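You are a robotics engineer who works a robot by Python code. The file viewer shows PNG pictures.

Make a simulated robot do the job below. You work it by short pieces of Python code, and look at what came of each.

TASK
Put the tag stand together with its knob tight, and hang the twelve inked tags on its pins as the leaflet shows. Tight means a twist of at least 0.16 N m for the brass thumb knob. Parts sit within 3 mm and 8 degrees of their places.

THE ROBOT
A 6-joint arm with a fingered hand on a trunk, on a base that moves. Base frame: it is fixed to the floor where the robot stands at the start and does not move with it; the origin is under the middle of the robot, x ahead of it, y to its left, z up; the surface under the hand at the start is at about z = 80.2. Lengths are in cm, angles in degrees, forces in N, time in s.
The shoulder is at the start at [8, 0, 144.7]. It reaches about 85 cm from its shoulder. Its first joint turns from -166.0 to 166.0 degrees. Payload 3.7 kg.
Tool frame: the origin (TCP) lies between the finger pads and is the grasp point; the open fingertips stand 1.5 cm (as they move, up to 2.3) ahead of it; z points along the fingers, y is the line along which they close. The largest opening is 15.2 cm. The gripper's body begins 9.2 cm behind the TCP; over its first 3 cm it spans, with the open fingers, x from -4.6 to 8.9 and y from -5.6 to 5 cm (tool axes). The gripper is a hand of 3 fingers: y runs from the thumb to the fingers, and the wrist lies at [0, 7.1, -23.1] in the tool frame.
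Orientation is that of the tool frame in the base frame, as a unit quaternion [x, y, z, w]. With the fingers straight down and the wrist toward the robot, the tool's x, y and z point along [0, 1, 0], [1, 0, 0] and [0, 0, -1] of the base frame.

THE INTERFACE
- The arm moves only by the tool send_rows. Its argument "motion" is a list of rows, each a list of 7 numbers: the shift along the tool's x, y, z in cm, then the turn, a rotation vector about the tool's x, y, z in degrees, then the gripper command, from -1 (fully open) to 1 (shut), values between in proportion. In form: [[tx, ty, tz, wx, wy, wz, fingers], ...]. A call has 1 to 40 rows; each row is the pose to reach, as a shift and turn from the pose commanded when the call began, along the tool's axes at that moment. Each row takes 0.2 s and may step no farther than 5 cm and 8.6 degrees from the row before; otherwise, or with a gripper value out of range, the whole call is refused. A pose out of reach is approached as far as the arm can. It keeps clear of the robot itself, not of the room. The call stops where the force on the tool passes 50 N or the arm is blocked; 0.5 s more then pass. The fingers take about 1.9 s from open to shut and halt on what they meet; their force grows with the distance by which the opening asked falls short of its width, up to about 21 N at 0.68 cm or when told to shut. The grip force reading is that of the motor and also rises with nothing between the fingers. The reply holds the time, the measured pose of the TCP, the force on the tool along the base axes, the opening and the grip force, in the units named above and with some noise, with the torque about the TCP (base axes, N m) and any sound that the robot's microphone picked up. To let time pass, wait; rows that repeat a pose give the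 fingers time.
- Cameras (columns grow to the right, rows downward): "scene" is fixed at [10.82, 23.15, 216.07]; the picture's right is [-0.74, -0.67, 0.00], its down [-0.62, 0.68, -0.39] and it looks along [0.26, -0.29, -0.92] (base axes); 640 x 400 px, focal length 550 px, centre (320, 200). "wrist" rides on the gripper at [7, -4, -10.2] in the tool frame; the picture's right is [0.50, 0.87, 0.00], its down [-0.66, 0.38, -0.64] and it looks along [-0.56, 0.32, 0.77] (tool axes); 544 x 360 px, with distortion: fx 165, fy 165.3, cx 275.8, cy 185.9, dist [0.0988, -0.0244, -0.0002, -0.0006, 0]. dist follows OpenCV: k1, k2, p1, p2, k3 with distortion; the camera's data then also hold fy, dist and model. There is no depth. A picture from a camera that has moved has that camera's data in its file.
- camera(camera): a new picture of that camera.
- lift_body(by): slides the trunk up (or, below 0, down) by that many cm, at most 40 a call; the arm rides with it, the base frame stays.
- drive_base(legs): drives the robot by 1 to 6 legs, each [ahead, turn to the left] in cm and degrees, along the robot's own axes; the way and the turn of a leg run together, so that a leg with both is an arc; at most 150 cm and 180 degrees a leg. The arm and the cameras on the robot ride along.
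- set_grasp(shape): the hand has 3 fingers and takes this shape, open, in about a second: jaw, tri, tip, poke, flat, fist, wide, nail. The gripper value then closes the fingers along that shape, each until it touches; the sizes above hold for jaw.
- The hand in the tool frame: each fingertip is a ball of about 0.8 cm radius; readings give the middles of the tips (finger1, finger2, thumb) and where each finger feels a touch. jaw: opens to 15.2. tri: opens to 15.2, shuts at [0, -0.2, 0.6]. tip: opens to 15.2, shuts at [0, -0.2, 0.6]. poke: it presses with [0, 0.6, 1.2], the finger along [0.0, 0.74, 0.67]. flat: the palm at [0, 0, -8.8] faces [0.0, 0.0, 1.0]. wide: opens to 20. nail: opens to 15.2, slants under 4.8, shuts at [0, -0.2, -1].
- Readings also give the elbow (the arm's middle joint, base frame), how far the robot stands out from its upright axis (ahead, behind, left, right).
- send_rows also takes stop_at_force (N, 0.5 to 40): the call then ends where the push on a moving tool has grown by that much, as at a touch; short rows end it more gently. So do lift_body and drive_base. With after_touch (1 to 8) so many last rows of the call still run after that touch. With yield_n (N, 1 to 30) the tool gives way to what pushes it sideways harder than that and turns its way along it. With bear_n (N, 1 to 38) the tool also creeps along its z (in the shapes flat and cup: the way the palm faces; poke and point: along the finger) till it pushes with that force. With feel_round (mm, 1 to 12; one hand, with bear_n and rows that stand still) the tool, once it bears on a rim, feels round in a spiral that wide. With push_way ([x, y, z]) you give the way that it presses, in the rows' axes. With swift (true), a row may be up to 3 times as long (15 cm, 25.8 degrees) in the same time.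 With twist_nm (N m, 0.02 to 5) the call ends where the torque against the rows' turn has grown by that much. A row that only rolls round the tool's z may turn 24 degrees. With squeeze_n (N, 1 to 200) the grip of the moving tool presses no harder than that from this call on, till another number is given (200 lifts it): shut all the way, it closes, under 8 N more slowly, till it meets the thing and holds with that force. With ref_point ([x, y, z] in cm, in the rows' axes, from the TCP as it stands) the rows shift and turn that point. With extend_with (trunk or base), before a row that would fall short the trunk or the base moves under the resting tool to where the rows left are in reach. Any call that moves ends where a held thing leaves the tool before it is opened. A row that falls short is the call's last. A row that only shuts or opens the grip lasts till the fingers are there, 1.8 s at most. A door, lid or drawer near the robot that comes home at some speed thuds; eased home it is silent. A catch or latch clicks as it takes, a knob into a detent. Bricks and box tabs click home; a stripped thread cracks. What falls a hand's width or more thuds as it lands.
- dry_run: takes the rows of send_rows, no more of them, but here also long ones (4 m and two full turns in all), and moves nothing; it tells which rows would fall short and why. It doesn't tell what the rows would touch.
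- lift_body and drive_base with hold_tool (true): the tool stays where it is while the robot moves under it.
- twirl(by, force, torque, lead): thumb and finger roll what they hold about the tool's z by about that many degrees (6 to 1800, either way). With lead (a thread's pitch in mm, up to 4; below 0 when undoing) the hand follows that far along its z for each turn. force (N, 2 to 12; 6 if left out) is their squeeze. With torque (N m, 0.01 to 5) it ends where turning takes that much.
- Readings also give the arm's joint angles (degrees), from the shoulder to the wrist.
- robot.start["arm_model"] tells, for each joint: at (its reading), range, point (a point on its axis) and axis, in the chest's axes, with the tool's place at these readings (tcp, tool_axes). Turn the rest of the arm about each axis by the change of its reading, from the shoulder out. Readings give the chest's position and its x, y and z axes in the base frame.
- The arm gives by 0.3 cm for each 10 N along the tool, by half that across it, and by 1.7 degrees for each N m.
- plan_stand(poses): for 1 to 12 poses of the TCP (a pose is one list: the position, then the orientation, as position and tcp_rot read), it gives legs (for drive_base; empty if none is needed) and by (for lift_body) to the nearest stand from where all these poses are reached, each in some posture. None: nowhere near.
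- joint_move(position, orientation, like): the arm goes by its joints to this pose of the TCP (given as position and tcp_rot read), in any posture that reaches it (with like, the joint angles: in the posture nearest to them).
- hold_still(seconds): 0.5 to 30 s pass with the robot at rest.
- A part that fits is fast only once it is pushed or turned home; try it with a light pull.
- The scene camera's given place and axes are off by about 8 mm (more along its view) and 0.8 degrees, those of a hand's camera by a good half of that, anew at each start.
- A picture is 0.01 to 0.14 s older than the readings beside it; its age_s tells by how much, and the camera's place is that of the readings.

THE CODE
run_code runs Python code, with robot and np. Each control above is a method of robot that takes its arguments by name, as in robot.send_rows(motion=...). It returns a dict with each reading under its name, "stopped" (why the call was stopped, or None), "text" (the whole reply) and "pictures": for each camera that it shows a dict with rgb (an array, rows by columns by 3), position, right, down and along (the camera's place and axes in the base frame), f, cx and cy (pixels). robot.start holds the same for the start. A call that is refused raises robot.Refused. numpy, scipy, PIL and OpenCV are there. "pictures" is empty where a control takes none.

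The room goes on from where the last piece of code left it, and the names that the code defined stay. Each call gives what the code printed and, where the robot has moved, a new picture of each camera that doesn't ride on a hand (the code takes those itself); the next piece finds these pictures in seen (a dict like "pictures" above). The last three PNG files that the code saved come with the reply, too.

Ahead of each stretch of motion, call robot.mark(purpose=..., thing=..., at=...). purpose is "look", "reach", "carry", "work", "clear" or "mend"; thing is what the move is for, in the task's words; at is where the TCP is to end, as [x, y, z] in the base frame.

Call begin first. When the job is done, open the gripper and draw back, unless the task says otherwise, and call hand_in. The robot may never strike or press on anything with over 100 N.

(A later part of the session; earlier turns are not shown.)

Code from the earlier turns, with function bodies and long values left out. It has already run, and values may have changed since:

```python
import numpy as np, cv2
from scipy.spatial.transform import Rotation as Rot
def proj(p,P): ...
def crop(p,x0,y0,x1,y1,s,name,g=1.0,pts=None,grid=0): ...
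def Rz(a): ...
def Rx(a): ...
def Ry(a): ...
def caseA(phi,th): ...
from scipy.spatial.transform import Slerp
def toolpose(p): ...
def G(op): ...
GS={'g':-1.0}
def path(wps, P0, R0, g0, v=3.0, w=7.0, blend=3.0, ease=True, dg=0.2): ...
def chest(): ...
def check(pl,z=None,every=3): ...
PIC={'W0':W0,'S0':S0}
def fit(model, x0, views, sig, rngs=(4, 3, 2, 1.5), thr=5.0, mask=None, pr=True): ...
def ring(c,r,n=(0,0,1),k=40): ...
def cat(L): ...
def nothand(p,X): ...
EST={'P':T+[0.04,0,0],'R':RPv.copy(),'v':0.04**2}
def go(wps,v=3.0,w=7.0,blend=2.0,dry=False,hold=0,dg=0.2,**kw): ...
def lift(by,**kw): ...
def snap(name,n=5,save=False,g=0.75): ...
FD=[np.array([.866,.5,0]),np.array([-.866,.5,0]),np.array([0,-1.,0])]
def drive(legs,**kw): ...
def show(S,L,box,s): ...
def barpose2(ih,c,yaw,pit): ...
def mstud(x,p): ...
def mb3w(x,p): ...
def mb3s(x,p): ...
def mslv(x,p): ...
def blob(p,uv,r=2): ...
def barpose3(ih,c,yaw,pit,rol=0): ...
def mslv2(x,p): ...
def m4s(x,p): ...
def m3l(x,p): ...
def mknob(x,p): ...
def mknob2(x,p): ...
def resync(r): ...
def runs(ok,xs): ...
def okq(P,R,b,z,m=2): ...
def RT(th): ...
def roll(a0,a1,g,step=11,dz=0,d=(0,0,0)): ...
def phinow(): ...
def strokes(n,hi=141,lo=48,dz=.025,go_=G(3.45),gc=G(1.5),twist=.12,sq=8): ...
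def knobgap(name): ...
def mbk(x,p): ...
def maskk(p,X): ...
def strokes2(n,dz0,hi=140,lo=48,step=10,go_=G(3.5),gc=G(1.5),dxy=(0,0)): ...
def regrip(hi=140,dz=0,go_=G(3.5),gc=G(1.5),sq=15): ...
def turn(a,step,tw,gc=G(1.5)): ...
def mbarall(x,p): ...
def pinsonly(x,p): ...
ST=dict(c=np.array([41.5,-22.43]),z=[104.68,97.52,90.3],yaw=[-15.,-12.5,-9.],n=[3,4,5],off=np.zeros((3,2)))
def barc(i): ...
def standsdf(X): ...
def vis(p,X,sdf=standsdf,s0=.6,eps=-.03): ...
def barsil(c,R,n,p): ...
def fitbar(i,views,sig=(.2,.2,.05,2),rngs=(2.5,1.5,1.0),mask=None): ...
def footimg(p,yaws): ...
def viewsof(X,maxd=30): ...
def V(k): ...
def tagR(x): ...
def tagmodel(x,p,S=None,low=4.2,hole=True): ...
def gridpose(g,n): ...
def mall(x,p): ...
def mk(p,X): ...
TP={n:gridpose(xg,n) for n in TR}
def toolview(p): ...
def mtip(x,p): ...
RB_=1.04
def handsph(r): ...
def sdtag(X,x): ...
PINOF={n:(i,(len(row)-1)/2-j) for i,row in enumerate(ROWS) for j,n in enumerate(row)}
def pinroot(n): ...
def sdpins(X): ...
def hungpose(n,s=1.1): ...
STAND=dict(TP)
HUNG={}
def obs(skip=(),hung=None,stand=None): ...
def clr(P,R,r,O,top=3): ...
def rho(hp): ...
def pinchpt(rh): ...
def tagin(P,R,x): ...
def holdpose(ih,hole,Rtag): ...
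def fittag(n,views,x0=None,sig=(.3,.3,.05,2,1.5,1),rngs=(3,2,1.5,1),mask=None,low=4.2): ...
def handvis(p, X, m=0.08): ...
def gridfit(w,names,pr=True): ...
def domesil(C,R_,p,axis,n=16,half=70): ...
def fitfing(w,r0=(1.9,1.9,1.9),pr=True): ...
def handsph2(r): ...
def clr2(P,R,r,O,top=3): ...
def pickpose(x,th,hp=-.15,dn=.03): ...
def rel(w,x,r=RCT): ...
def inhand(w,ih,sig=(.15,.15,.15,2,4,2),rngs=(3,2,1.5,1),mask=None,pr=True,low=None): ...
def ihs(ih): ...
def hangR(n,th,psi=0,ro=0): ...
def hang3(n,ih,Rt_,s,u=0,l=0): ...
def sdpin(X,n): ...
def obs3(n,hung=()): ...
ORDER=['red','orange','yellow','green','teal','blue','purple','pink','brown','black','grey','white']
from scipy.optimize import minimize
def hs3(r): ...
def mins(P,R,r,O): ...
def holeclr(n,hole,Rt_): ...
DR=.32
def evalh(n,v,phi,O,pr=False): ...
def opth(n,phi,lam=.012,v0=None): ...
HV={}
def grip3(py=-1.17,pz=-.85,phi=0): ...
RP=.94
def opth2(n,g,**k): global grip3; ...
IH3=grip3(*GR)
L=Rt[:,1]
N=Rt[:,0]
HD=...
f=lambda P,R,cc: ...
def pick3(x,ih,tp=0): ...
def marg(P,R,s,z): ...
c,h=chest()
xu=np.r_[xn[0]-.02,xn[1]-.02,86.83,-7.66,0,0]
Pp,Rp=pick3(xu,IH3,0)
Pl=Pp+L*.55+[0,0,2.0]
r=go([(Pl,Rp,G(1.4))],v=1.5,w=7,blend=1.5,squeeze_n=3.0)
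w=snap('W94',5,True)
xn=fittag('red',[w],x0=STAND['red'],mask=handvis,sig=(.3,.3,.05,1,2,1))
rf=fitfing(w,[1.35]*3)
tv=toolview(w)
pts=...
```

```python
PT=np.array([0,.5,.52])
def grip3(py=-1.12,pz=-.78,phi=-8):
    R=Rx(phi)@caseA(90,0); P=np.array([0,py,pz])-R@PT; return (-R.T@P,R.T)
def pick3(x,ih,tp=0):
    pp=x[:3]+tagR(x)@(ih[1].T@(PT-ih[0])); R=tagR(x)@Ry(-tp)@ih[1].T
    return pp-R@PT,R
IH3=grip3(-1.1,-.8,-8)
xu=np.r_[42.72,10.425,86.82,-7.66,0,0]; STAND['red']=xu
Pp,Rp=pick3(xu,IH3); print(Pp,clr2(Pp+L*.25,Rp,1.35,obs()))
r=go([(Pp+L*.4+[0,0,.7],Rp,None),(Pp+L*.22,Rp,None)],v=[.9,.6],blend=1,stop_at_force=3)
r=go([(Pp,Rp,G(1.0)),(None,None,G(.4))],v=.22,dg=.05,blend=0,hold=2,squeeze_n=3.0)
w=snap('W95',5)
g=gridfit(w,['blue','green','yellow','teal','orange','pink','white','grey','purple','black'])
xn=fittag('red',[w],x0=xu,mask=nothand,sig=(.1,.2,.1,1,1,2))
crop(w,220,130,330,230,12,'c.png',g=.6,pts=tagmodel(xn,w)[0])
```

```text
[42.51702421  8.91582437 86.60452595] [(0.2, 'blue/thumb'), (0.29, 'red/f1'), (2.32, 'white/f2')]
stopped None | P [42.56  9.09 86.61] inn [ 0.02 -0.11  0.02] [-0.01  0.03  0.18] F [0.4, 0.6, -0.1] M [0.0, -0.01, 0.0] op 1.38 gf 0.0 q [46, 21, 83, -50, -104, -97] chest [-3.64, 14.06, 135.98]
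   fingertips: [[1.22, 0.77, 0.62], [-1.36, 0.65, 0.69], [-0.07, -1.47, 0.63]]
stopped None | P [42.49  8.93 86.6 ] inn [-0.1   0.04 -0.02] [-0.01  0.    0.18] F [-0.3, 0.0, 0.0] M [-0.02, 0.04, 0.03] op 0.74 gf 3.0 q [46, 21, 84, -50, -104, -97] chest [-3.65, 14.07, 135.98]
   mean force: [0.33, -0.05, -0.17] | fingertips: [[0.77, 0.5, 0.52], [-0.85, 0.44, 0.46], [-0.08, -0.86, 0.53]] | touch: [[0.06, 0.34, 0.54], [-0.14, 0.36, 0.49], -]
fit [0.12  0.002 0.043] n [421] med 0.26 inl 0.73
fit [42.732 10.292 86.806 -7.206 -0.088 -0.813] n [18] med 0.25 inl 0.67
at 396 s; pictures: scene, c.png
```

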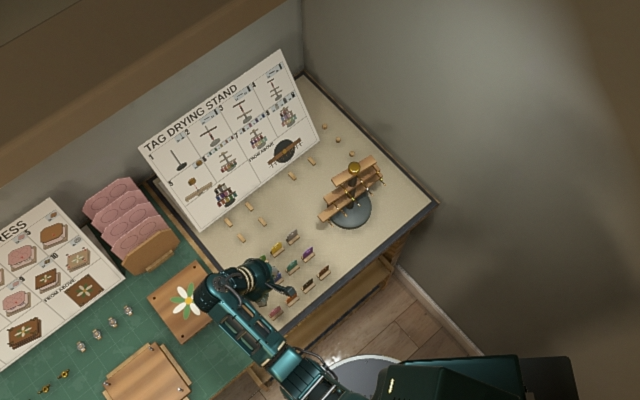

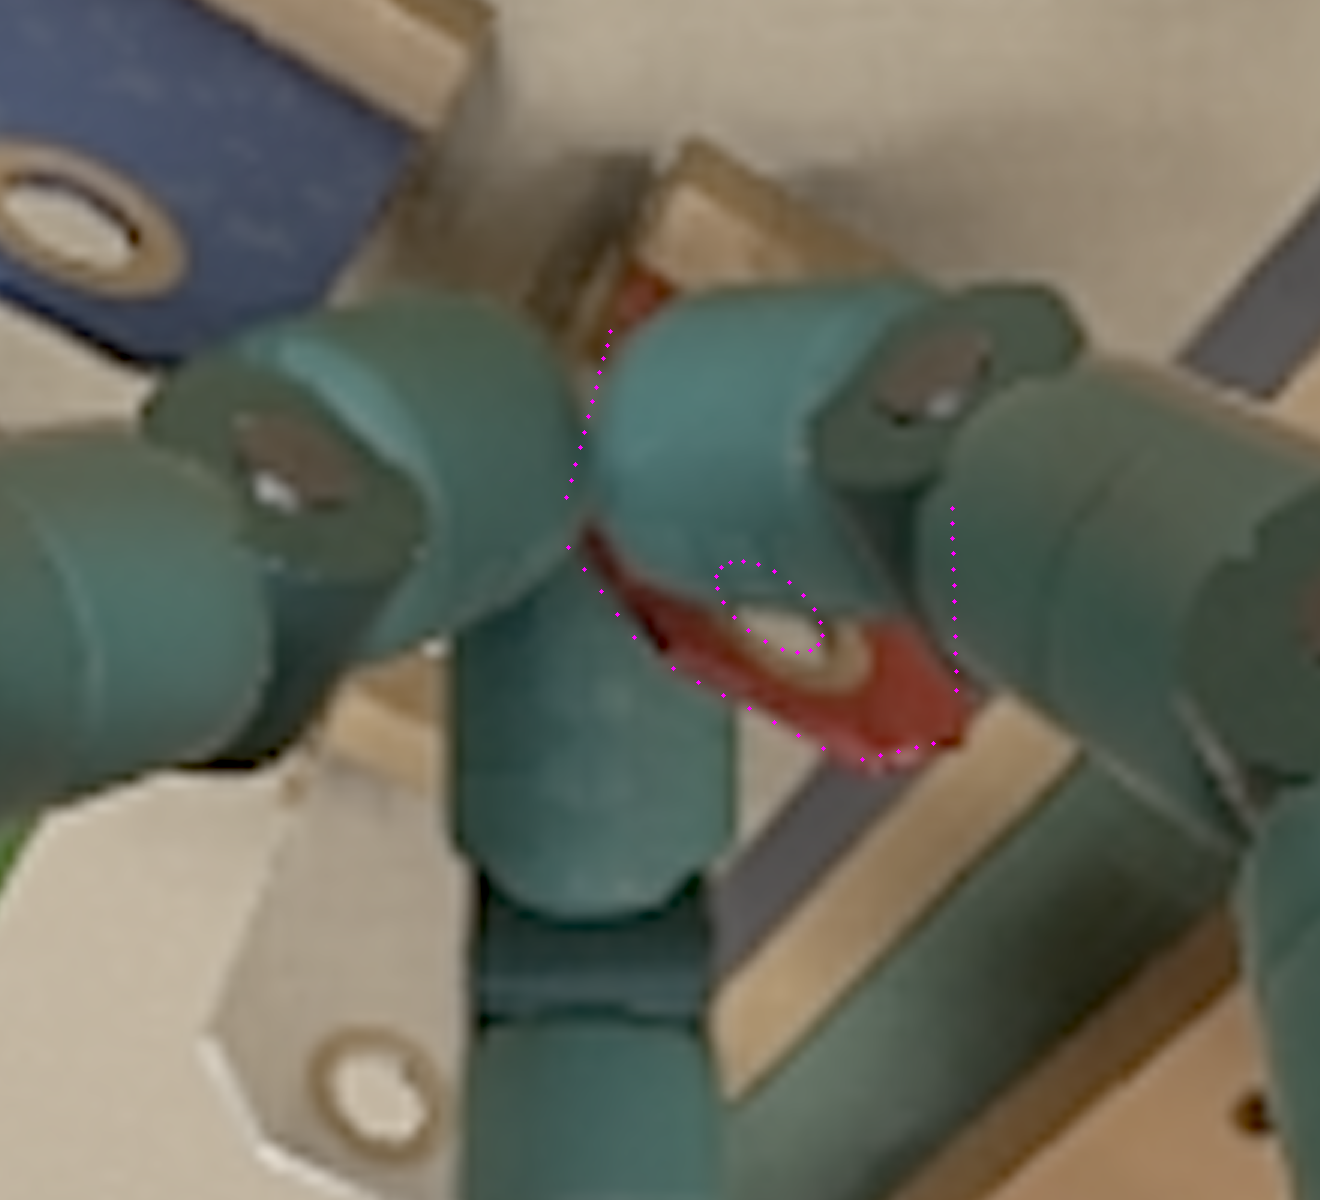

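```python
def tvis(tv,X,rs=(.92,.92,.85),m=.03):
    H=handsph(list(rs)); H=H[(H[:,4]==0)|(H[:,4]==2)]; C=H[:,:3]-tv['position']; D=X-tv['position']; Ld=np.linalg.norm(D,axis=1); D=D/Ld[:,None]
    s=np.clip(D@C.T,0,Ld[:,None]-.05); d=np.linalg.norm(C[None]-s[...,None]*D[:,None],axis=2)-H[:,3]-m-np.where(H[:,2]<-.5,.25,0)
    return d.min(1)>0
B3=caseA(90,0).T   # upright tag axes in the tool
def ihx(y): return (np.array(y[:3]),B3@Rz(y[3])@Ry(y[4])@Rx(y[5]))
def xih(ih): return np.r_[ih[0],Rot.from_matrix(B3.T@ih[1]).as_euler('ZYX',degrees=True)]
def tagm2(y,p,low=5.75):
    c,R=ihx(y); x=np.r_[c,Rot.from_matrix(R).as_euler('ZYX',degrees=True)]; return tagmodel(x,p,low=low)
def inh3(w,ih,sig=(.04,.2,.2,1,1,4),rngs=(3,2,1.5,1,1),low=5.75,show=None):
    tv=toolview(w); y=fit(lambda y,p:tagm2(y,p,low),xih(ih),[tv],sig,rngs=rngs,thr=3,mask=tvis,pr=True); ih=ihx(y)
    pp=ih[1].T@(np.array([0,.45,.5])-ih[0]); print('pinch on tag',np.round(pp,2),'margin',round(min(1.6+pp[1],(.8-pp[2]+pp[1])/2**.5),2),'hole',np.round(ih[0]+ih[1]@[0,0,-1.03],2))
    if show:
        X=tagm2(y,tv,low)[0]; crop(tv,235,130,335,215,14,show,g=.6,pts=X[tvis(tv,X)])
    return ih
print(np.round(xih(IH3),2))
ih=inh3(w,IH3,low=4.3,show='c.png')
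print(np.round(xih(tagin(*toolpose(w['raw']),xu+np.r_[g-[.077,.012,-.03],0,0,0])),2))
```

```text
[ 0.    1.48 -0.43  0.    0.    8.  ]
fit [ 0.     1.413 -0.496  0.381 -0.105  8.138] n [16] med 0.08 inl 1.0
pinch on tag [-0.01 -1.09 -0.85] margin 0.39 hole [-0.    1.56  0.52]
[-0.08  1.46 -0.5  -0.06  0.01  8.  ]
at 396 s; pictures: c.png
```

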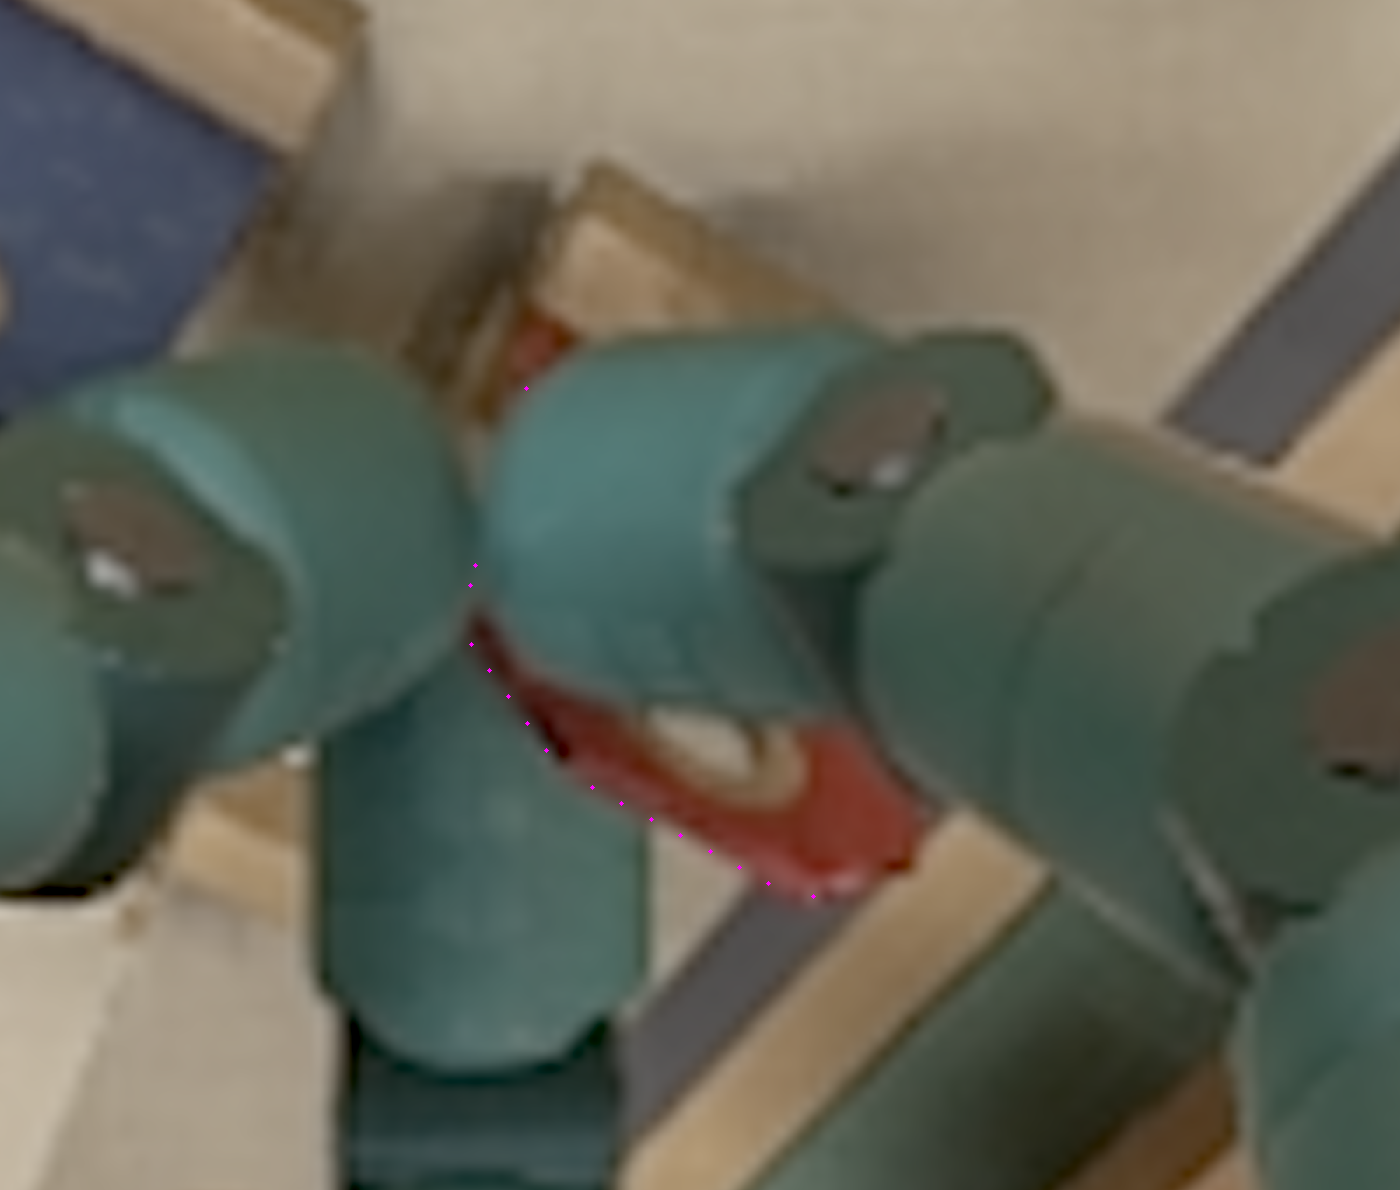

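```python
def ringm(x,p,rr_):
    c=np.array(x[:3]); R=tagR(x); s=np.sign((R.T@(p['position']-c))[0]); return ring(c+R@[s*.075,0,-1.03],rr_,R[:,0],24)
wv=V('W86')
for n in('yellow','blue','teal'):
    y=fit(lambda y,p:cat([tagmodel(y[:6],p,low=3.5),ringm(y[:6],p,y[6])]),np.r_[TP[n]+[.06,-.05,.03,0,0,0],.7],[wv],(.2,.2,.05,1,1,1,.1),rngs=(2,1.5,1),thr=3,mask=handvis)
RING=y[6]
M=np.zeros((360*4,544*4),np.uint8)
for poly in([(600,335),(520,400),(485,500),(500,620),(560,675),(650,705),(840,720),(880,765),(960,805),(1100,900),(1400,1100),(1400,300),(850,320)],[(480,520),(470,600),(400,690),(200,780),(0,900),(0,400),(300,340),(400,370),(460,450)]):
    cv2.fillPoly(M,[np.round((np.array(poly)/14+[235,130])*4).astype(np.int32)],1)
FM=cv2.dilate(M,cv2.getStructuringElement(cv2.MORPH_ELLIPSE,(11,11)))
def tvis(tv,X):
    q=np.round(proj(tv,X)*4).astype(int); return FM[np.clip(q[:,1],0,1439),np.clip(q[:,0],0,2175)]==0
def tagm2(y,p,low=5.75):
    c,R=ihx(y); x=np.r_[c,Rot.from_matrix(R).as_euler('ZYX',degrees=True)]; return cat([tagmodel(x,p,low=low),ringm(x,p,RING)])
ih=inh3(w,ih,low=4.3,show='c0.png',rngs=(1.5,1,1))
robot.mark(purpose='carry',thing='red tag',at=[39.5,-14.8,90.3])
r=go([(EST['P']+[0,0,1.0],None,None)],v=.5,hold=4)
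w=snap('W96',5)
ih2=inh3(w,ih,low=4.6,show='c.png',rngs=(2,1.5,1,1))
```

```text
fit [47.401 -1.015 86.907 -8.423 -0.488  0.244  0.708] n [84] med 0.14 inl 0.94
fit [41.938  5.001 86.9   -7.489 -0.397 -0.285  0.705] n [79] med 0.07 inl 0.97
fit [41.232 -0.166 86.901 -7.716 -0.414  0.016  0.698] n [61] med 0.1 inl 0.95
fit [-0.009  1.465 -0.497  0.27  -0.702  6.361] n [37] med 0.06 inl 0.92
pinch on tag [-0.03 -1.12 -0.88] margin 0.39 hole [-0.02  1.58  0.53]
stopped None | P [42.5   9.   87.58] inn [ 0.04  0.24 -0.07] [ 0.09 -0.14 -0.42] F [-0.2, -0.4, 0.1] M [0.0, -0.03, -0.01] op 0.68 gf 3.1 q [46, 21, 85, -50, -106, -98] chest [-3.64, 14.07, 135.98]
   mean force: [0.06, -0.07, 0.19] | fingertips: [[0.77, 0.5, 0.52], [-0.85, 0.44, 0.46], [-0.08, -0.86, 0.53]] | touch: [[0.13, 0.36, 0.53], [-0.13, 0.3, 0.5], -]
fit [-0.016  1.481 -0.484 -0.048 -0.534  5.235] n [35] med 0.13 inl 0.83
pinch on tag [-0.02 -1.12 -0.89] margin 0.4 hole [-0.03  1.58  0.54]
at 397 s; pictures: scene, c0.png, c.png
```

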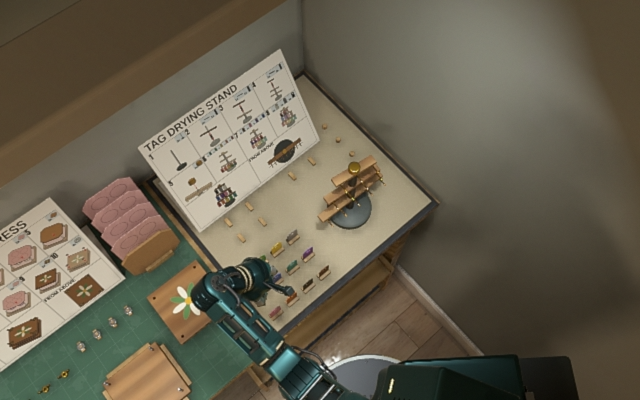

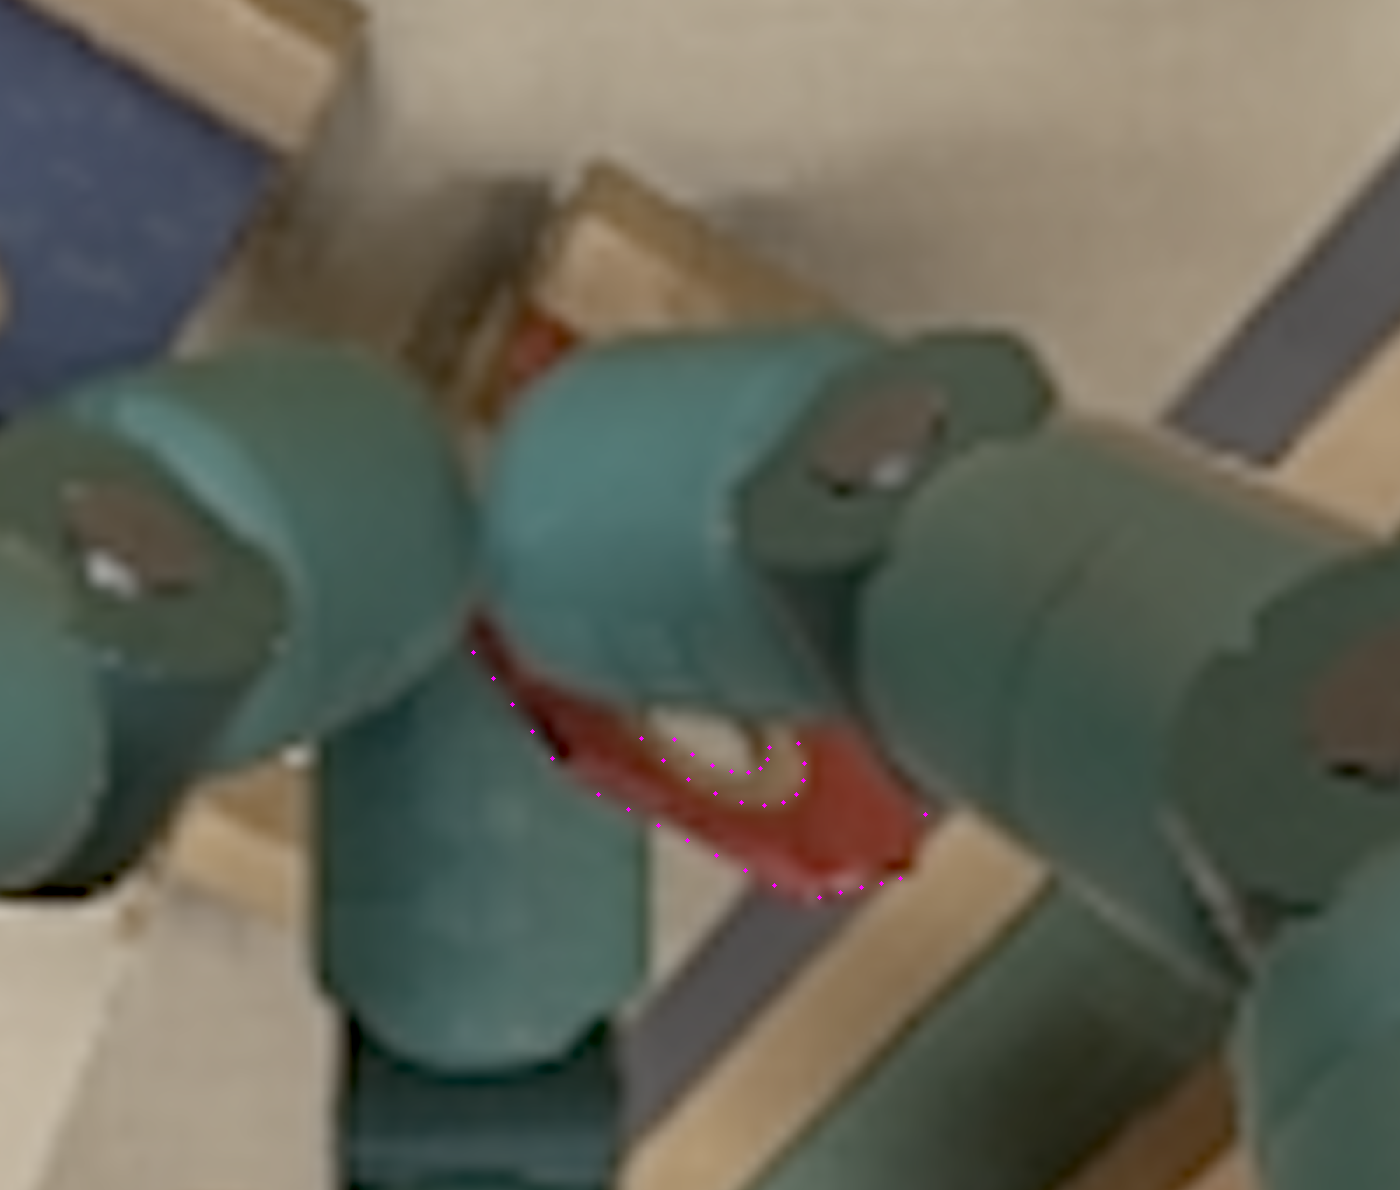

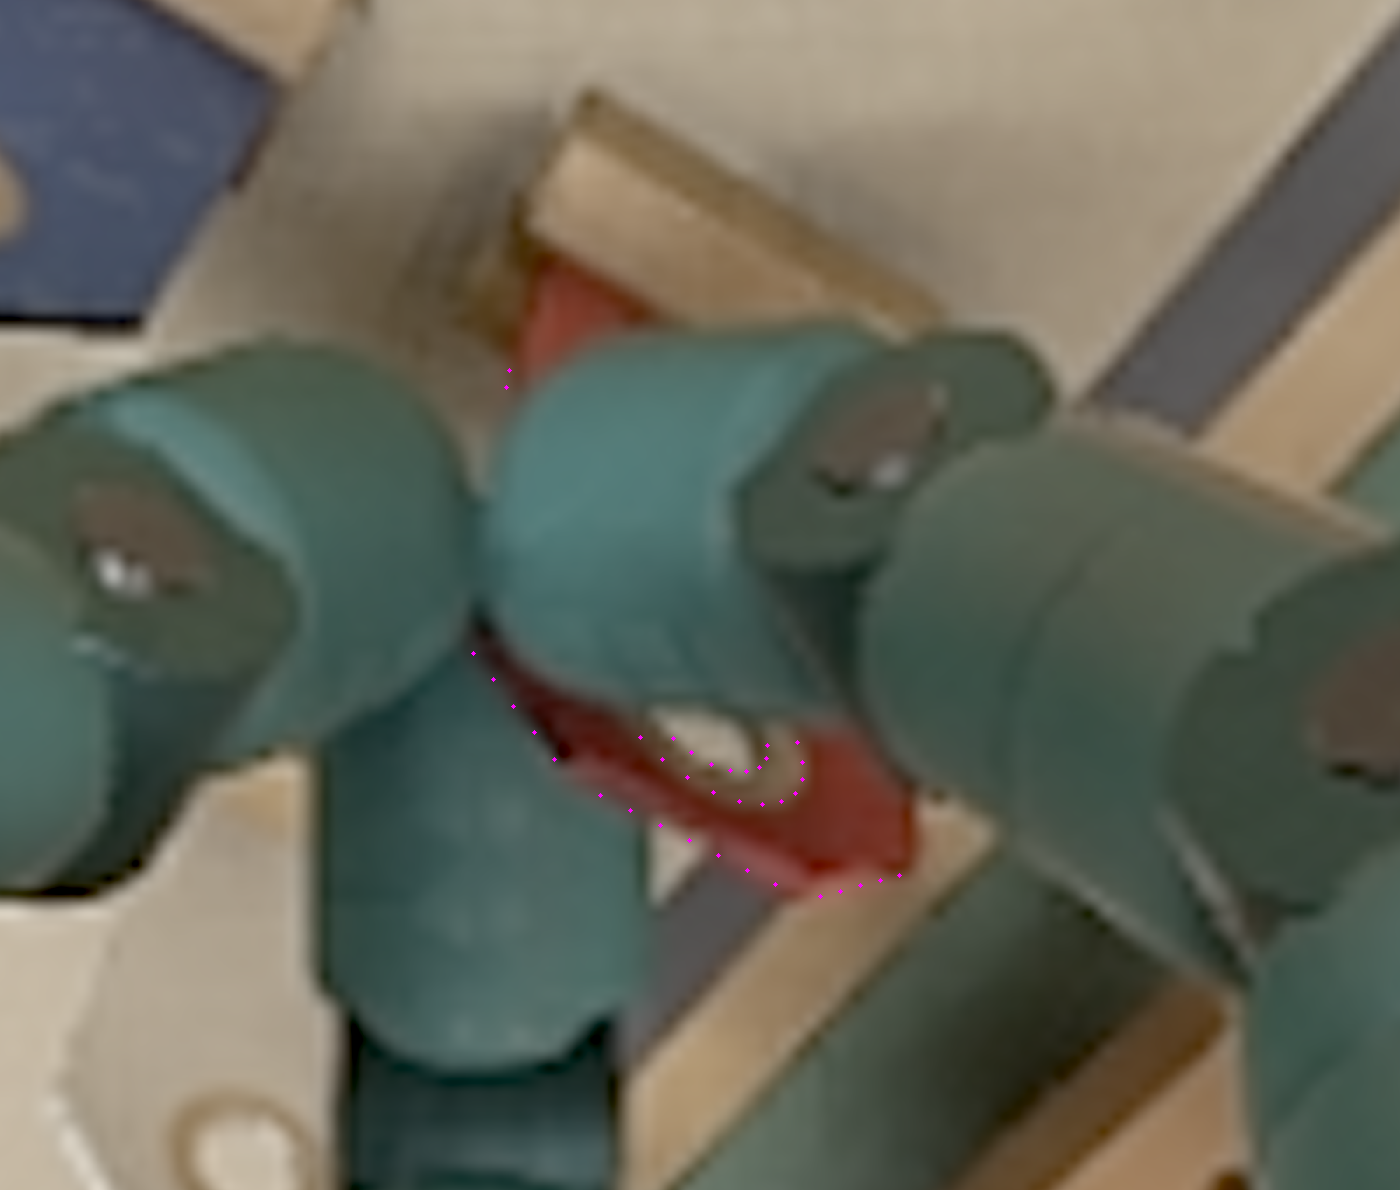

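```python
ih=(ih2[0],ihx(np.r_[ih2[0],0,-.5,6.5])[1])
def hs3(r):
    H=handsph2(r); H=H[(H[:,4]<3)]
    if np.max(r)<1.1:
        for i in range(3):
            j=np.where(H[:,4]==i)[0][:6]; H[j,2]-=.1*(1-np.arange(6)/6)
    return H
def evalh(n,v,ih,O,pr=False):
    th,psi,ro,s=v[:4]; d1=v[4:7]; d2=v[7:10]; Rt_=hangR(n,th,psi,ro); a,Rb=pinroot(n)
    P,R=hang3(n,ih,Rt_,s,.04); rc=[RP,RP,.86]; ro_=[RP+DR]*3
    m0=mins(P,R,rc,O); m1=mins(P+Rb@d1,R,ro_,O); m2=mins(P+Rb@(d1+d2/2),R,ro_,O); m3=mins(P+Rb@(d1+d2),R,ro_,O)
    sp=s+.44*np.sin(np.radians(th)); mh=1.95-sp-.06
    xt=hungpose(n,min(sp,1.8)); rb=lambda d:P+Rb@d+R@(FD[1]*ro_[1]+[0,0,.6])
    b1=rb(d1); mt1=sdtag(b1[None],xt)[0]-.8+.15
    b=rb(d1+d2); mt2=sdtag(b+np.outer(np.linspace(0,2,11),-Rb[:,0]),xt).min()-.8-.1
    tilt=np.degrees(np.arccos(Rt_[:,0]@Rb[:,0]))
    if pr:
        K=list(O); f=lambda m:'%s %.2f'%(K[m.argmin()],m.min())
        print(n,np.round(v[:4],2),'tilt',round(tilt,1),'d1',np.round(d1,2),'d2',np.round(d2,2),'|',f(m0),'|',f(m1),'|',f(m2),'|',f(m3),'| head',round(mh,2),'tag',round(mt1,2),round(mt2,2))
    return np.r_[m0,m1,m2,m3,mh,mt1,mt2],tilt
DR=.36
def opth(n,ih,lam=.006,v0=None,lr=.02,fix=()):
    O=obs3(n,ORDER[:ORDER.index(n)]); O.pop('wall'); sc=np.array([10,10,10,.3,.3,.3,.3,.3,.3,.3]); sc[list(fix)]=0
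    v0=np.array([35,0,0,1.5,-.25,-.2,.3,-.08,-.2,.7]) if v0 is None else np.array(v0,float)
    def f(y):
        v=v0+y*sc; m,t=evalh(n,v,ih,O); return np.log(np.exp(-m/.025).sum())*.025+lam*t+.004*(((v[4:]-[-.25,-.2,.3,-.08,-.2,.7])/.3)**2).sum()+.004*(v[1]/10)**2+lr*(v[2]/10)**2
    s=minimize(f,np.zeros(10),method='BFGS',options=dict(maxiter=25,eps=2e-3)); v=v0+s.x*sc; evalh(n,v,ih,O,True); return v
def uline(n,Rt_,ss):
    a,Rb=pinroot(n); U=np.arange(-.2,.21,.02); o=[]
    for s in ss:
        m=np.array([holeclr(n,a+Rb@[-s,0,u],Rt_)[0] for u in U]); o.append((s,U[m.argmax()],m.max()))
    return np.array(o)
v=opth('red',ih,v0=[22,0,12,1.6,-.2,-.2,.3,-.1,-.2,.7]); HV['red']=v
Rt_=hangR('red',*v[:3]); print(np.round(uline('red',Rt_,np.arange(2.6,1.45,-.15)),2))
def tagpts(P,R,ih):
    X=np.array([[0,y,z] for y in(-1.6,0,1.6) for z in(-5.75,-4,-2.4,-.8)]); return P+(ih[0]+X@ih[1].T)@R.T
def carryplan(n,ih,v,s=3.5,zc=87.5):
    Rt_=hangR(n,*v[:3]); Pq,Rq=hang3(n,ih,Rt_,s,-.05); a,Rb=pinroot(n); P0,R0=EST['P'],EST['R']
    up=zc-tagpts(P0,R0,ih)[:,2].min(); Pm=Pq-Rb[:,0]*1.5+Rb[:,1]*min(4,max(0,(P0-Pq)@Rb[:,1]*.2))
    sl=Slerp([0,1],Rot.from_matrix([R0,Rq])); Pm[2]=max(Pq[2],Pq[2]+(zc-tagpts(Pq,Rq,ih)[:,2].min())*.8)
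    return Pq,Rq,Pm,up,sl
def pathclr(pl,ih,skip,r=.94):
    O=obs(skip=skip); o=[];o2=[]
    for P,R,g in pl:
        o.append(clr2(P,R,r if r else (1-g)*3.8+.8,O,1)[0])
        if ih is not None:
            X=tagpts(P,R,ih); o2.append(min((round(float(f(X).min()),2),k) for k,f in O.items()))
    print('hand',o); 
    if o2: print('tag',o2)
Pq,Rq,Pm,up,sl=carryplan('red',ih,v); P0=EST['P'].copy()
wps=[(P0+[0,0,1.2],None,None),(P0+[0,0,up]-N*2.2-L*1.0,sl(.1).as_matrix(),None),(Pm+L*1.0,sl(.9).as_matrix(),None),(Pq,Rq,None)]
pl=go(wps,v=[1.2,2.5,4,1.6],w=7,blend=2,dry=True); pathclr(pl,ih,['red'])
```

```text
red [14.21 -2.35  8.    1.71] tilt 14.4 d1 [-0.25 -0.24  0.38] d2 [-0.08 -0.24  0.76] | stand 0.08 | stand 0.21 | stand 0.46 | p_purple 0.54 | head 0.07 tag 0.19 0.18
[[ 2.6  -0.06  0.34]
 [ 2.45 -0.06  0.29]
 [ 2.3  -0.06  0.24]
 [ 2.15 -0.06  0.2 ]
 [ 2.   -0.    0.19]
 [ 1.85  0.04  0.18]
 [ 1.7   0.04  0.2 ]
 [ 1.55 -0.    0.25]]
0 [42.5  9.  87.9] [[46, 21, 85, -50, -106, -98]] elbow [ 15.   3. 106.]
3 [40.3  7.3 92.4] [[48, 19, 99, -54, -111, -107]] elbow [ 14.   3. 105.]
6 [37.9 -3.5 92.8] [[63, 14, 105, -51, -97, -111]] elbow [ 10.   3. 104.]
9 [ 37.2 -11.6  91.8] [[74, 15, 100, -47, -84, -110]] elbow [  8.   2. 104.]
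12 [ 37.6 -14.5  90.7] [[77, 17, 94, -46, -79, -109]] elbow [  7.   1. 104.]
13 every row is in reach
fingertips at the last pose, as now bent (base frame): [[37.0, -14.0, 90.0], [38.5, -14.4, 90.4], [37.4, -15.5, 90.5]]
hand [(1.16, 'blue/thumb'), (1.87, 'blue/thumb'), (3.29, 'blue/thumb'), (4.48, 'blue/f2'), (4.84, 'blue/f2'), (4.85, 'teal/f2'), (4.93, 'purple/f2'), (4.91, 'brown/f1'), (3.02, 'pins/thumb'), (1.7, 'pins/f2'), (0.39, 'pins/f2'), (0.11, 'pins/f2'), (0.24, 'pins/f2')]
tag [(0.03, 'rails'), (1.15, 'rails'), (1.84, 'blue'), (1.74, 'blue'), (1.9, 'blue'), (1.91, 'teal'), (1.77, 'teal'), (1.62, 'purple'), (1.86, 'purple'), (1.98, 'pins'), (1.41, 'pins'), (1.28, 'pins'), (1.07, 'pins')]
at 397 s; pictures: scene
```

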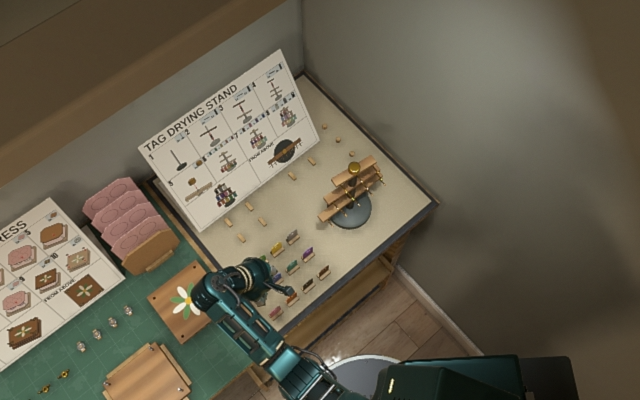

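```python
v=opth('red',ih,v0=[24,0,14,1.55,-.2,-.2,.3,-.1,-.2,.7],lam=.003,lr=.006); HV['red']=v
Pq,Rq,Pm,up,sl=carryplan('red',ih,v,s=4.1); Nb=pinroot('red')[1][:,0]
wps=[(P0+[0,0,1.2],None,None),(P0+[0,0,up-.5]-N*2.6-L*1.0,sl(.1).as_matrix(),None),(Pm-Nb*.8-L*.8,sl(.9).as_matrix(),None),(Pq,Rq,None)]
pl=path(wps,EST['P'],EST['R'],GS['g'],[1.2,2.5,4,1.5],7,2,True,.2); pathclr(pl,ih,['red']); check(pl)
ok=min(clr2(P,R,.94,obs(skip=['red']),1)[0][0] for P,R,g in pl)>.55
if ok:
    robot.mark(purpose='carry',thing='red tag',at=[float(t) for t in hang3('red',ih,hangR('red',*v[:3]),v[3])[0]])
    r=go(wps,v=[1.2,2.5,4,1.5],w=7,blend=2); STAND.pop('red')
    w=snap('W97',6,True)
    ih3=inh3(w,ih,show='c.png',rngs=(3,2,1.5,1,1))
```

```text
red [15.22  2.86 15.64  1.67] tilt 15.5 d1 [-0.25 -0.23  0.37] d2 [-0.09 -0.23  0.75] | stand 0.11 | stand 0.23 | stand 0.48 | stand 0.79 | head 0.11 tag 0.24 0.2
hand [(1.16, 'blue/thumb'), (1.81, 'blue/thumb'), (3.11, 'blue/thumb'), (4.2, 'blue/f2'), (4.69, 'blue/f2'), (4.65, 'black/f1'), (4.64, 'brown/f1'), (4.64, 'brown/f1'), (3.84, 'pins/f2'), (2.37, 'pins/f2'), (1.19, 'pins/f2'), (0.56, 'pins/f2'), (0.39, 'pins/f2')]
tag [(0.03, 'rails'), (1.06, 'rails'), (1.89, 'blue'), (2.0, 'blue'), (2.41, 'blue'), (2.58, 'teal'), (2.75, 'teal'), (2.84, 'purple'), (3.46, 'pins'), (2.65, 'pins'), (2.21, 'pins'), (1.82, 'pins'), (1.67, 'pins')]
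0 [42.5  9.  87.9] [[46, 21, 85, -50, -106, -98]] elbow [ 15.   3. 106.]
3 [39.9  7.3 92. ] [[47, 18, 100, -54, -110, -107]] elbow [ 14.   4. 105.]
6 [37.  -3.3 92.7] [[61, 11, 107, -54, -94, -111]] elbow [  9.   5. 103.]
9 [ 35.9 -12.   92.2] [[73, 10, 104, -52, -78, -110]] elbow [  7.   5. 103.]
12 [ 37.1 -14.3  90.9] [[75, 13, 97, -52, -73, -107]] elbow [  7.   4. 103.]
at 397 s; pictures: none, as the robot has not moved
```

```python
Pq,Rq,Pm,up,sl=carryplan('red',ih,v,s=4.6); Pq=Pq+[0,0,.2]
wps=[(P0+[0,0,1.2],None,None),(P0+[0,0,up-.5]-N*2.6-L*1.0,sl(.1).as_matrix(),None),(Pm-Nb*.3-L*.5,sl(.9).as_matrix(),None),(Pq,Rq,None)]
pl=path(wps,EST['P'],EST['R'],GS['g'],[1.2,2.5,4,1.5],7,2,True,.2); pathclr(pl,ih,['red'])
ok=min(clr2(P,R,.94,obs(skip=['red']),1)[0][0] for P,R,g in pl)>.55
if ok:
    robot.mark(purpose='carry',thing='red tag',at=[float(t) for t in hang3('red',ih,hangR('red',*v[:3]),v[3])[0]])
    r=go(wps,v=[1.2,2.5,4,1.5],w=7,blend=2); STAND.pop('red')
    w=snap('W97',6,True)
    ih3=inh3(w,ih,show='c.png',rngs=(3,2,1.5,1,1))
```

```text
hand [(1.15, 'blue/thumb'), (1.79, 'blue/thumb'), (3.07, 'blue/thumb'), (4.18, 'blue/f2'), (4.68, 'blue/f2'), (4.66, 'black/f1'), (4.71, 'brown/f1'), (4.57, 'brown/f1'), (4.07, 'pins/f2'), (2.62, 'pins/f2'), (1.55, 'pins/f2'), (0.98, 'pins/f2'), (0.83, 'pins/f2')]
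tag [(0.02, 'rails'), (1.03, 'rails'), (1.9, 'blue'), (1.98, 'blue'), (2.4, 'blue'), (2.6, 'teal'), (2.71, 'teal'), (2.83, 'purple'), (3.36, 'purple'), (2.79, 'pins'), (2.49, 'pins'), (2.12, 'pins'), (2.08, 'pins')]
stopped None | P [ 36.44 -14.39  91.12] inn [-0.18 -0.17  0.07] [ 0.1   0.16 -0.11] F [0.0, 0.0, -0.2] M [0.05, 0.0, -0.04] op 0.68 gf 2.8 q [76, 12, 99, -51, -73, -108] chest [-3.65, 14.06, 135.98]
   fingertips: [[0.77, 0.5, 0.52], [-0.85, 0.44, 0.46], [-0.08, -0.86, 0.53]] | touch: [[0.17, 0.46, 0.58], [-0.06, 0.3, 0.54], -]
fit [-0.024  1.482 -0.472  0.128  0.077  5.577] n [42] med 0.16 inl 0.76
pinch on tag [-0.03 -1.12 -0.87] margin 0.39 hole [-0.02  1.58  0.55]
at 400 s; pictures: scene, W97.png, c.png
```

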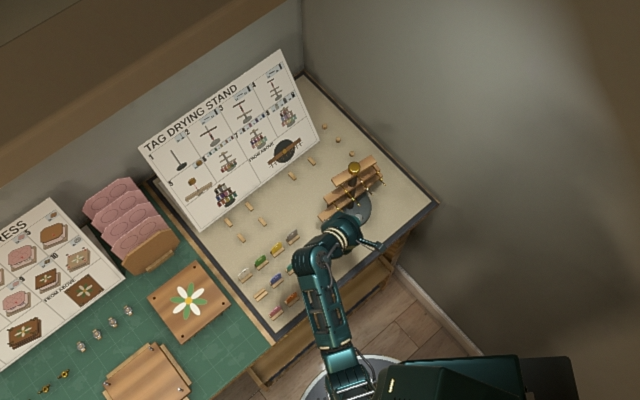

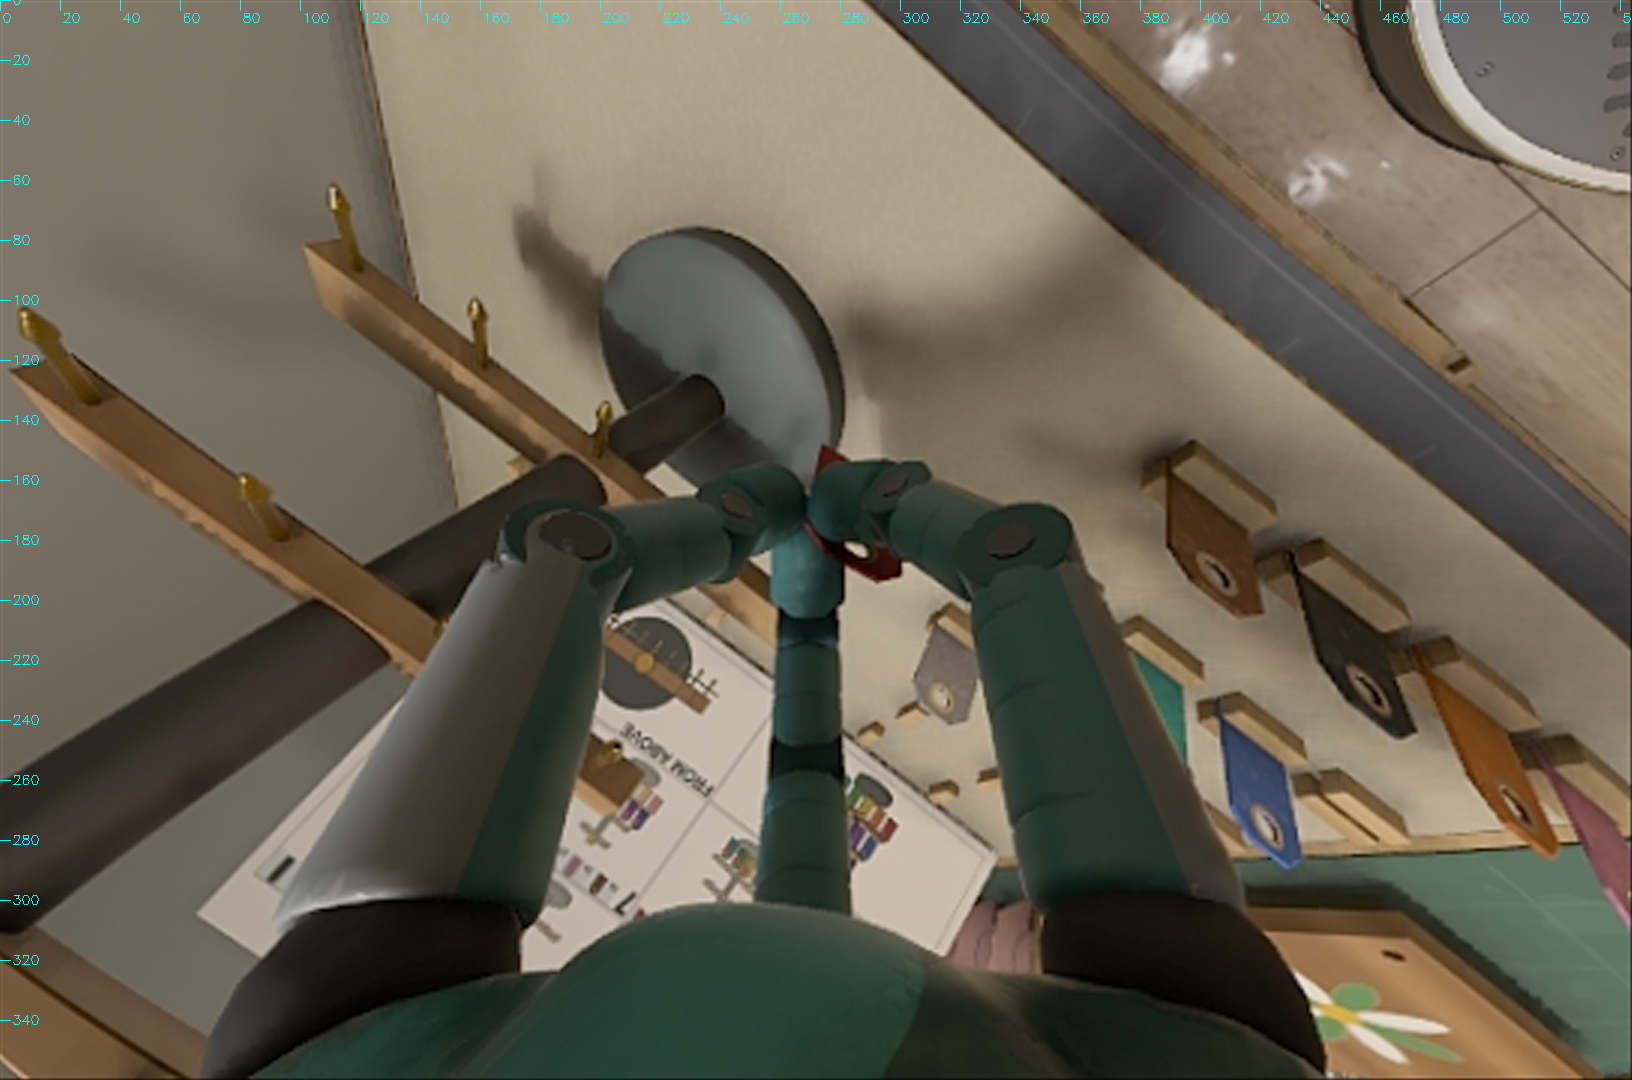

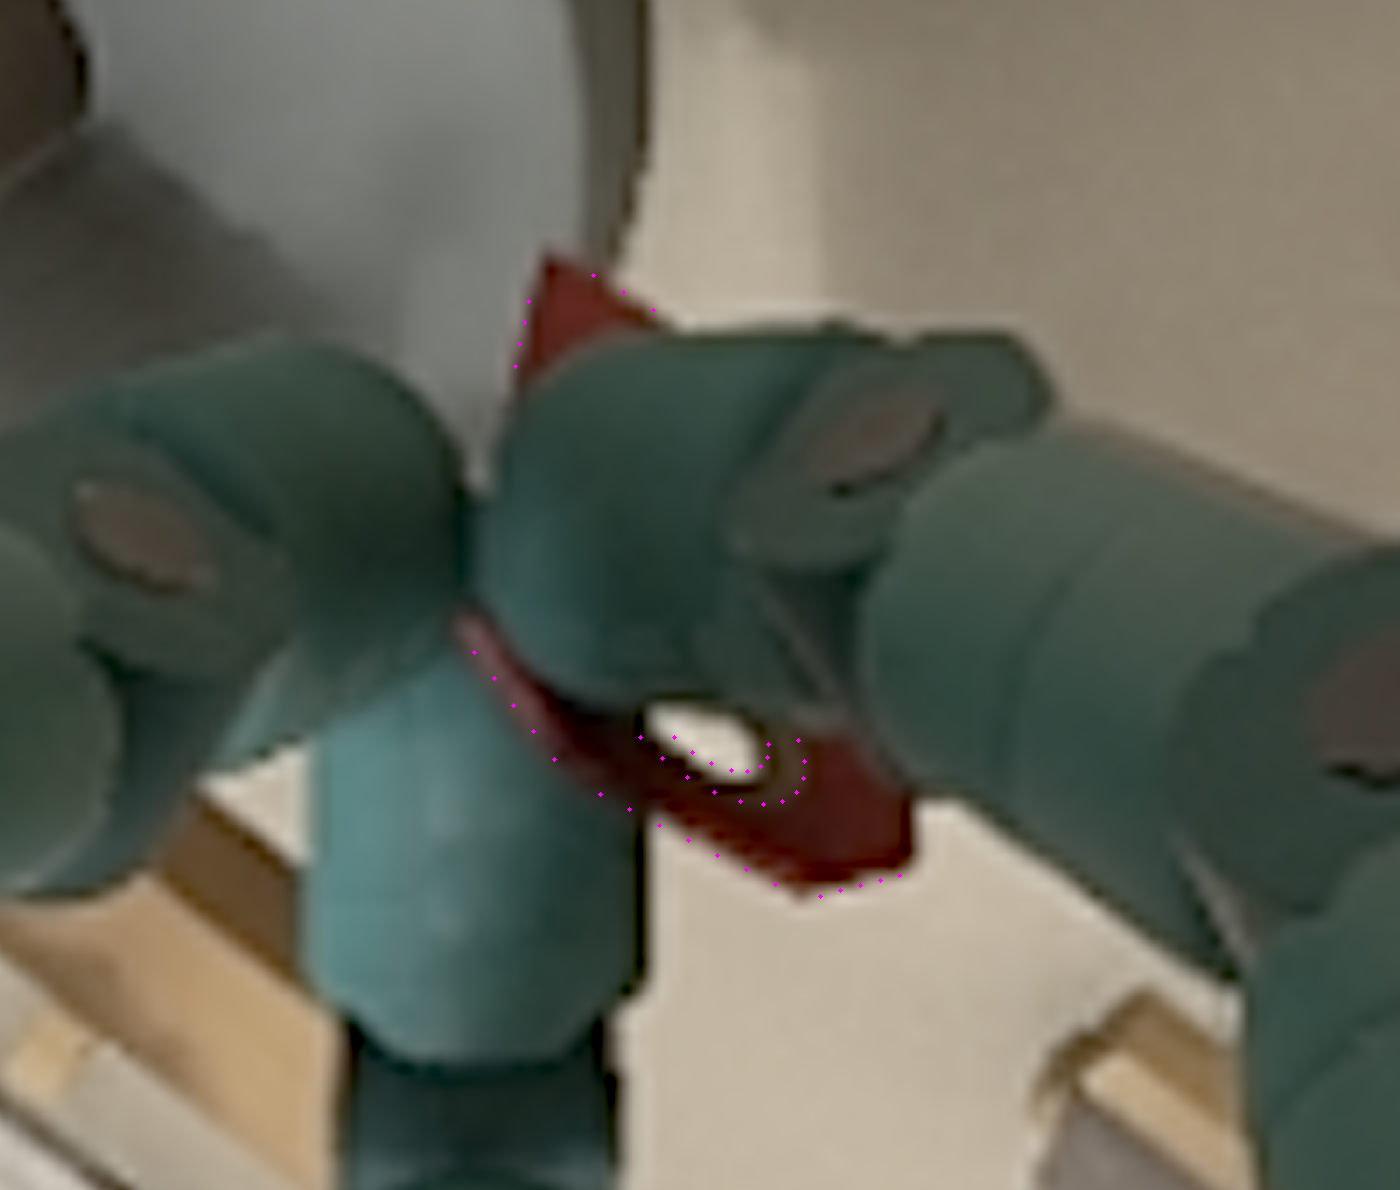

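```python
HM=np.zeros((360,544),np.uint8)
for poly in([(265,1080),(272,918),(480,555),(500,505),(560,492),(695,490),(760,458),(810,470),(815,440),(850,455),(930,458),(935,485),(1040,498),(1078,525),(1100,580),(1250,900),(1270,920),(1270,1080)],):
    cv2.fillPoly(HM,[np.round(np.array(poly)/3).astype(np.int32)],1)
for poly in([(540,905),(545,895),(615,615),(735,585),(762,560),(765,620),(755,895)],[(855,895),(850,590),(905,588),(908,548),(960,600),(1010,850),(1030,915)]):
    cv2.fillPoly(HM,[np.round(np.array(poly)/3).astype(np.int32)],0)
HM[300:]=1
HMd=cv2.dilate(HM,np.ones((5,5)))
def pmask(p,X):
    q=np.round(proj(p,X)).astype(int); return HMd[np.clip(q[:,1],0,359),np.clip(q[:,0],0,543)]==0
def standm(y,p,c0,bars=(0,1,2)):
    Rr=Rot.from_rotvec(np.radians(y[3:6])).as_matrix(); o=[]
    for i in bars: o.append(barsil(c0+Rr@(barc(i)-c0)+y[:3],Rr@Rz(ST['yaw'][i]+y[6+i]),ST['n'][i],p))
    return cat(o)
def fitstand(w,n,mask=None,rngs=(3,2,1.5,1),bars=(0,1,2),show=None,hung=None,y0=None):
    c0=pinroot(n)[0]; hung=HUNG if hung is None else hung
    sdf=lambda X:np.minimum.reduce([standsdf(X)]+[sdtag(X,x)-.2 for x in hung.values()])
    X0=standm(np.zeros(9),w,c0,bars)[0]; vv=vis(w,X0,sdf); mk=lambda p,X:(mask or pmask)(p,X)&vv
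    y=fit(lambda y,p:standm(y,p,c0,bars),np.zeros(9) if y0 is None else y0,[w],[.3,.3,.3,.3,.3,.3,.3,.3,.3],rngs=rngs,thr=3,mask=mk)
    i=PINOF[n][0]; Rr=Rot.from_rotvec(np.radians(y[3:6])).as_matrix()
    a=c0+y[:3]+Rr@((Rz(y[6+i])-np.eye(3))@(c0-barc(i))); Rb=Rr@Rz(ST['yaw'][i]+y[6+i]); d=a-Rb[:,0]*2-(c0-pinroot(n)[1][:,0]*2)
    print(n,'pin offset (fwd,left,up)',np.round(pinroot(n)[1].T@d,3))
    if show:
        X=standm(y,w,c0,bars)[0]; crop(w,0,30,400,300,4.5,show,g=.65,pts=X[mk(w,X)])
    return d,y
d,y=fitstand(w,'red',show='c.png')
d2,_=fitstand(w,'red',bars=(2,)); d1,_=fitstand(w,'red',bars=(1,))
g=gridfit(w,['brown','black','orange','blue','grey']); print(pinroot('red')[1].T@g)
```

```text
fit [ 0.072  0.121 -0.161 -0.336 -0.168 -0.408 -0.     0.228 -0.647] n [174] med 0.23 inl 0.74
red pin offset (fwd,left,up) [ 0.154  0.178 -0.168]
fit [-0.066  0.156 -0.03   0.104 -0.331 -0.211  0.     0.    -0.2  ] n [84] med 0.14 inl 0.85
red pin offset (fwd,left,up) [-0.057  0.163 -0.041]
fit [ 0.066  0.098 -0.174 -0.414 -0.315 -0.091  0.    -0.101  0.   ] n [91] med 0.26 inl 0.68
red pin offset (fwd,left,up) [ 0.051  0.11  -0.187]
fit [ 0.114  0.175 -0.025] n [222] med 0.12 inl 0.89
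[ 0.08833377  0.18950818 -0.02547107]
at 400 s; pictures: c.png
```

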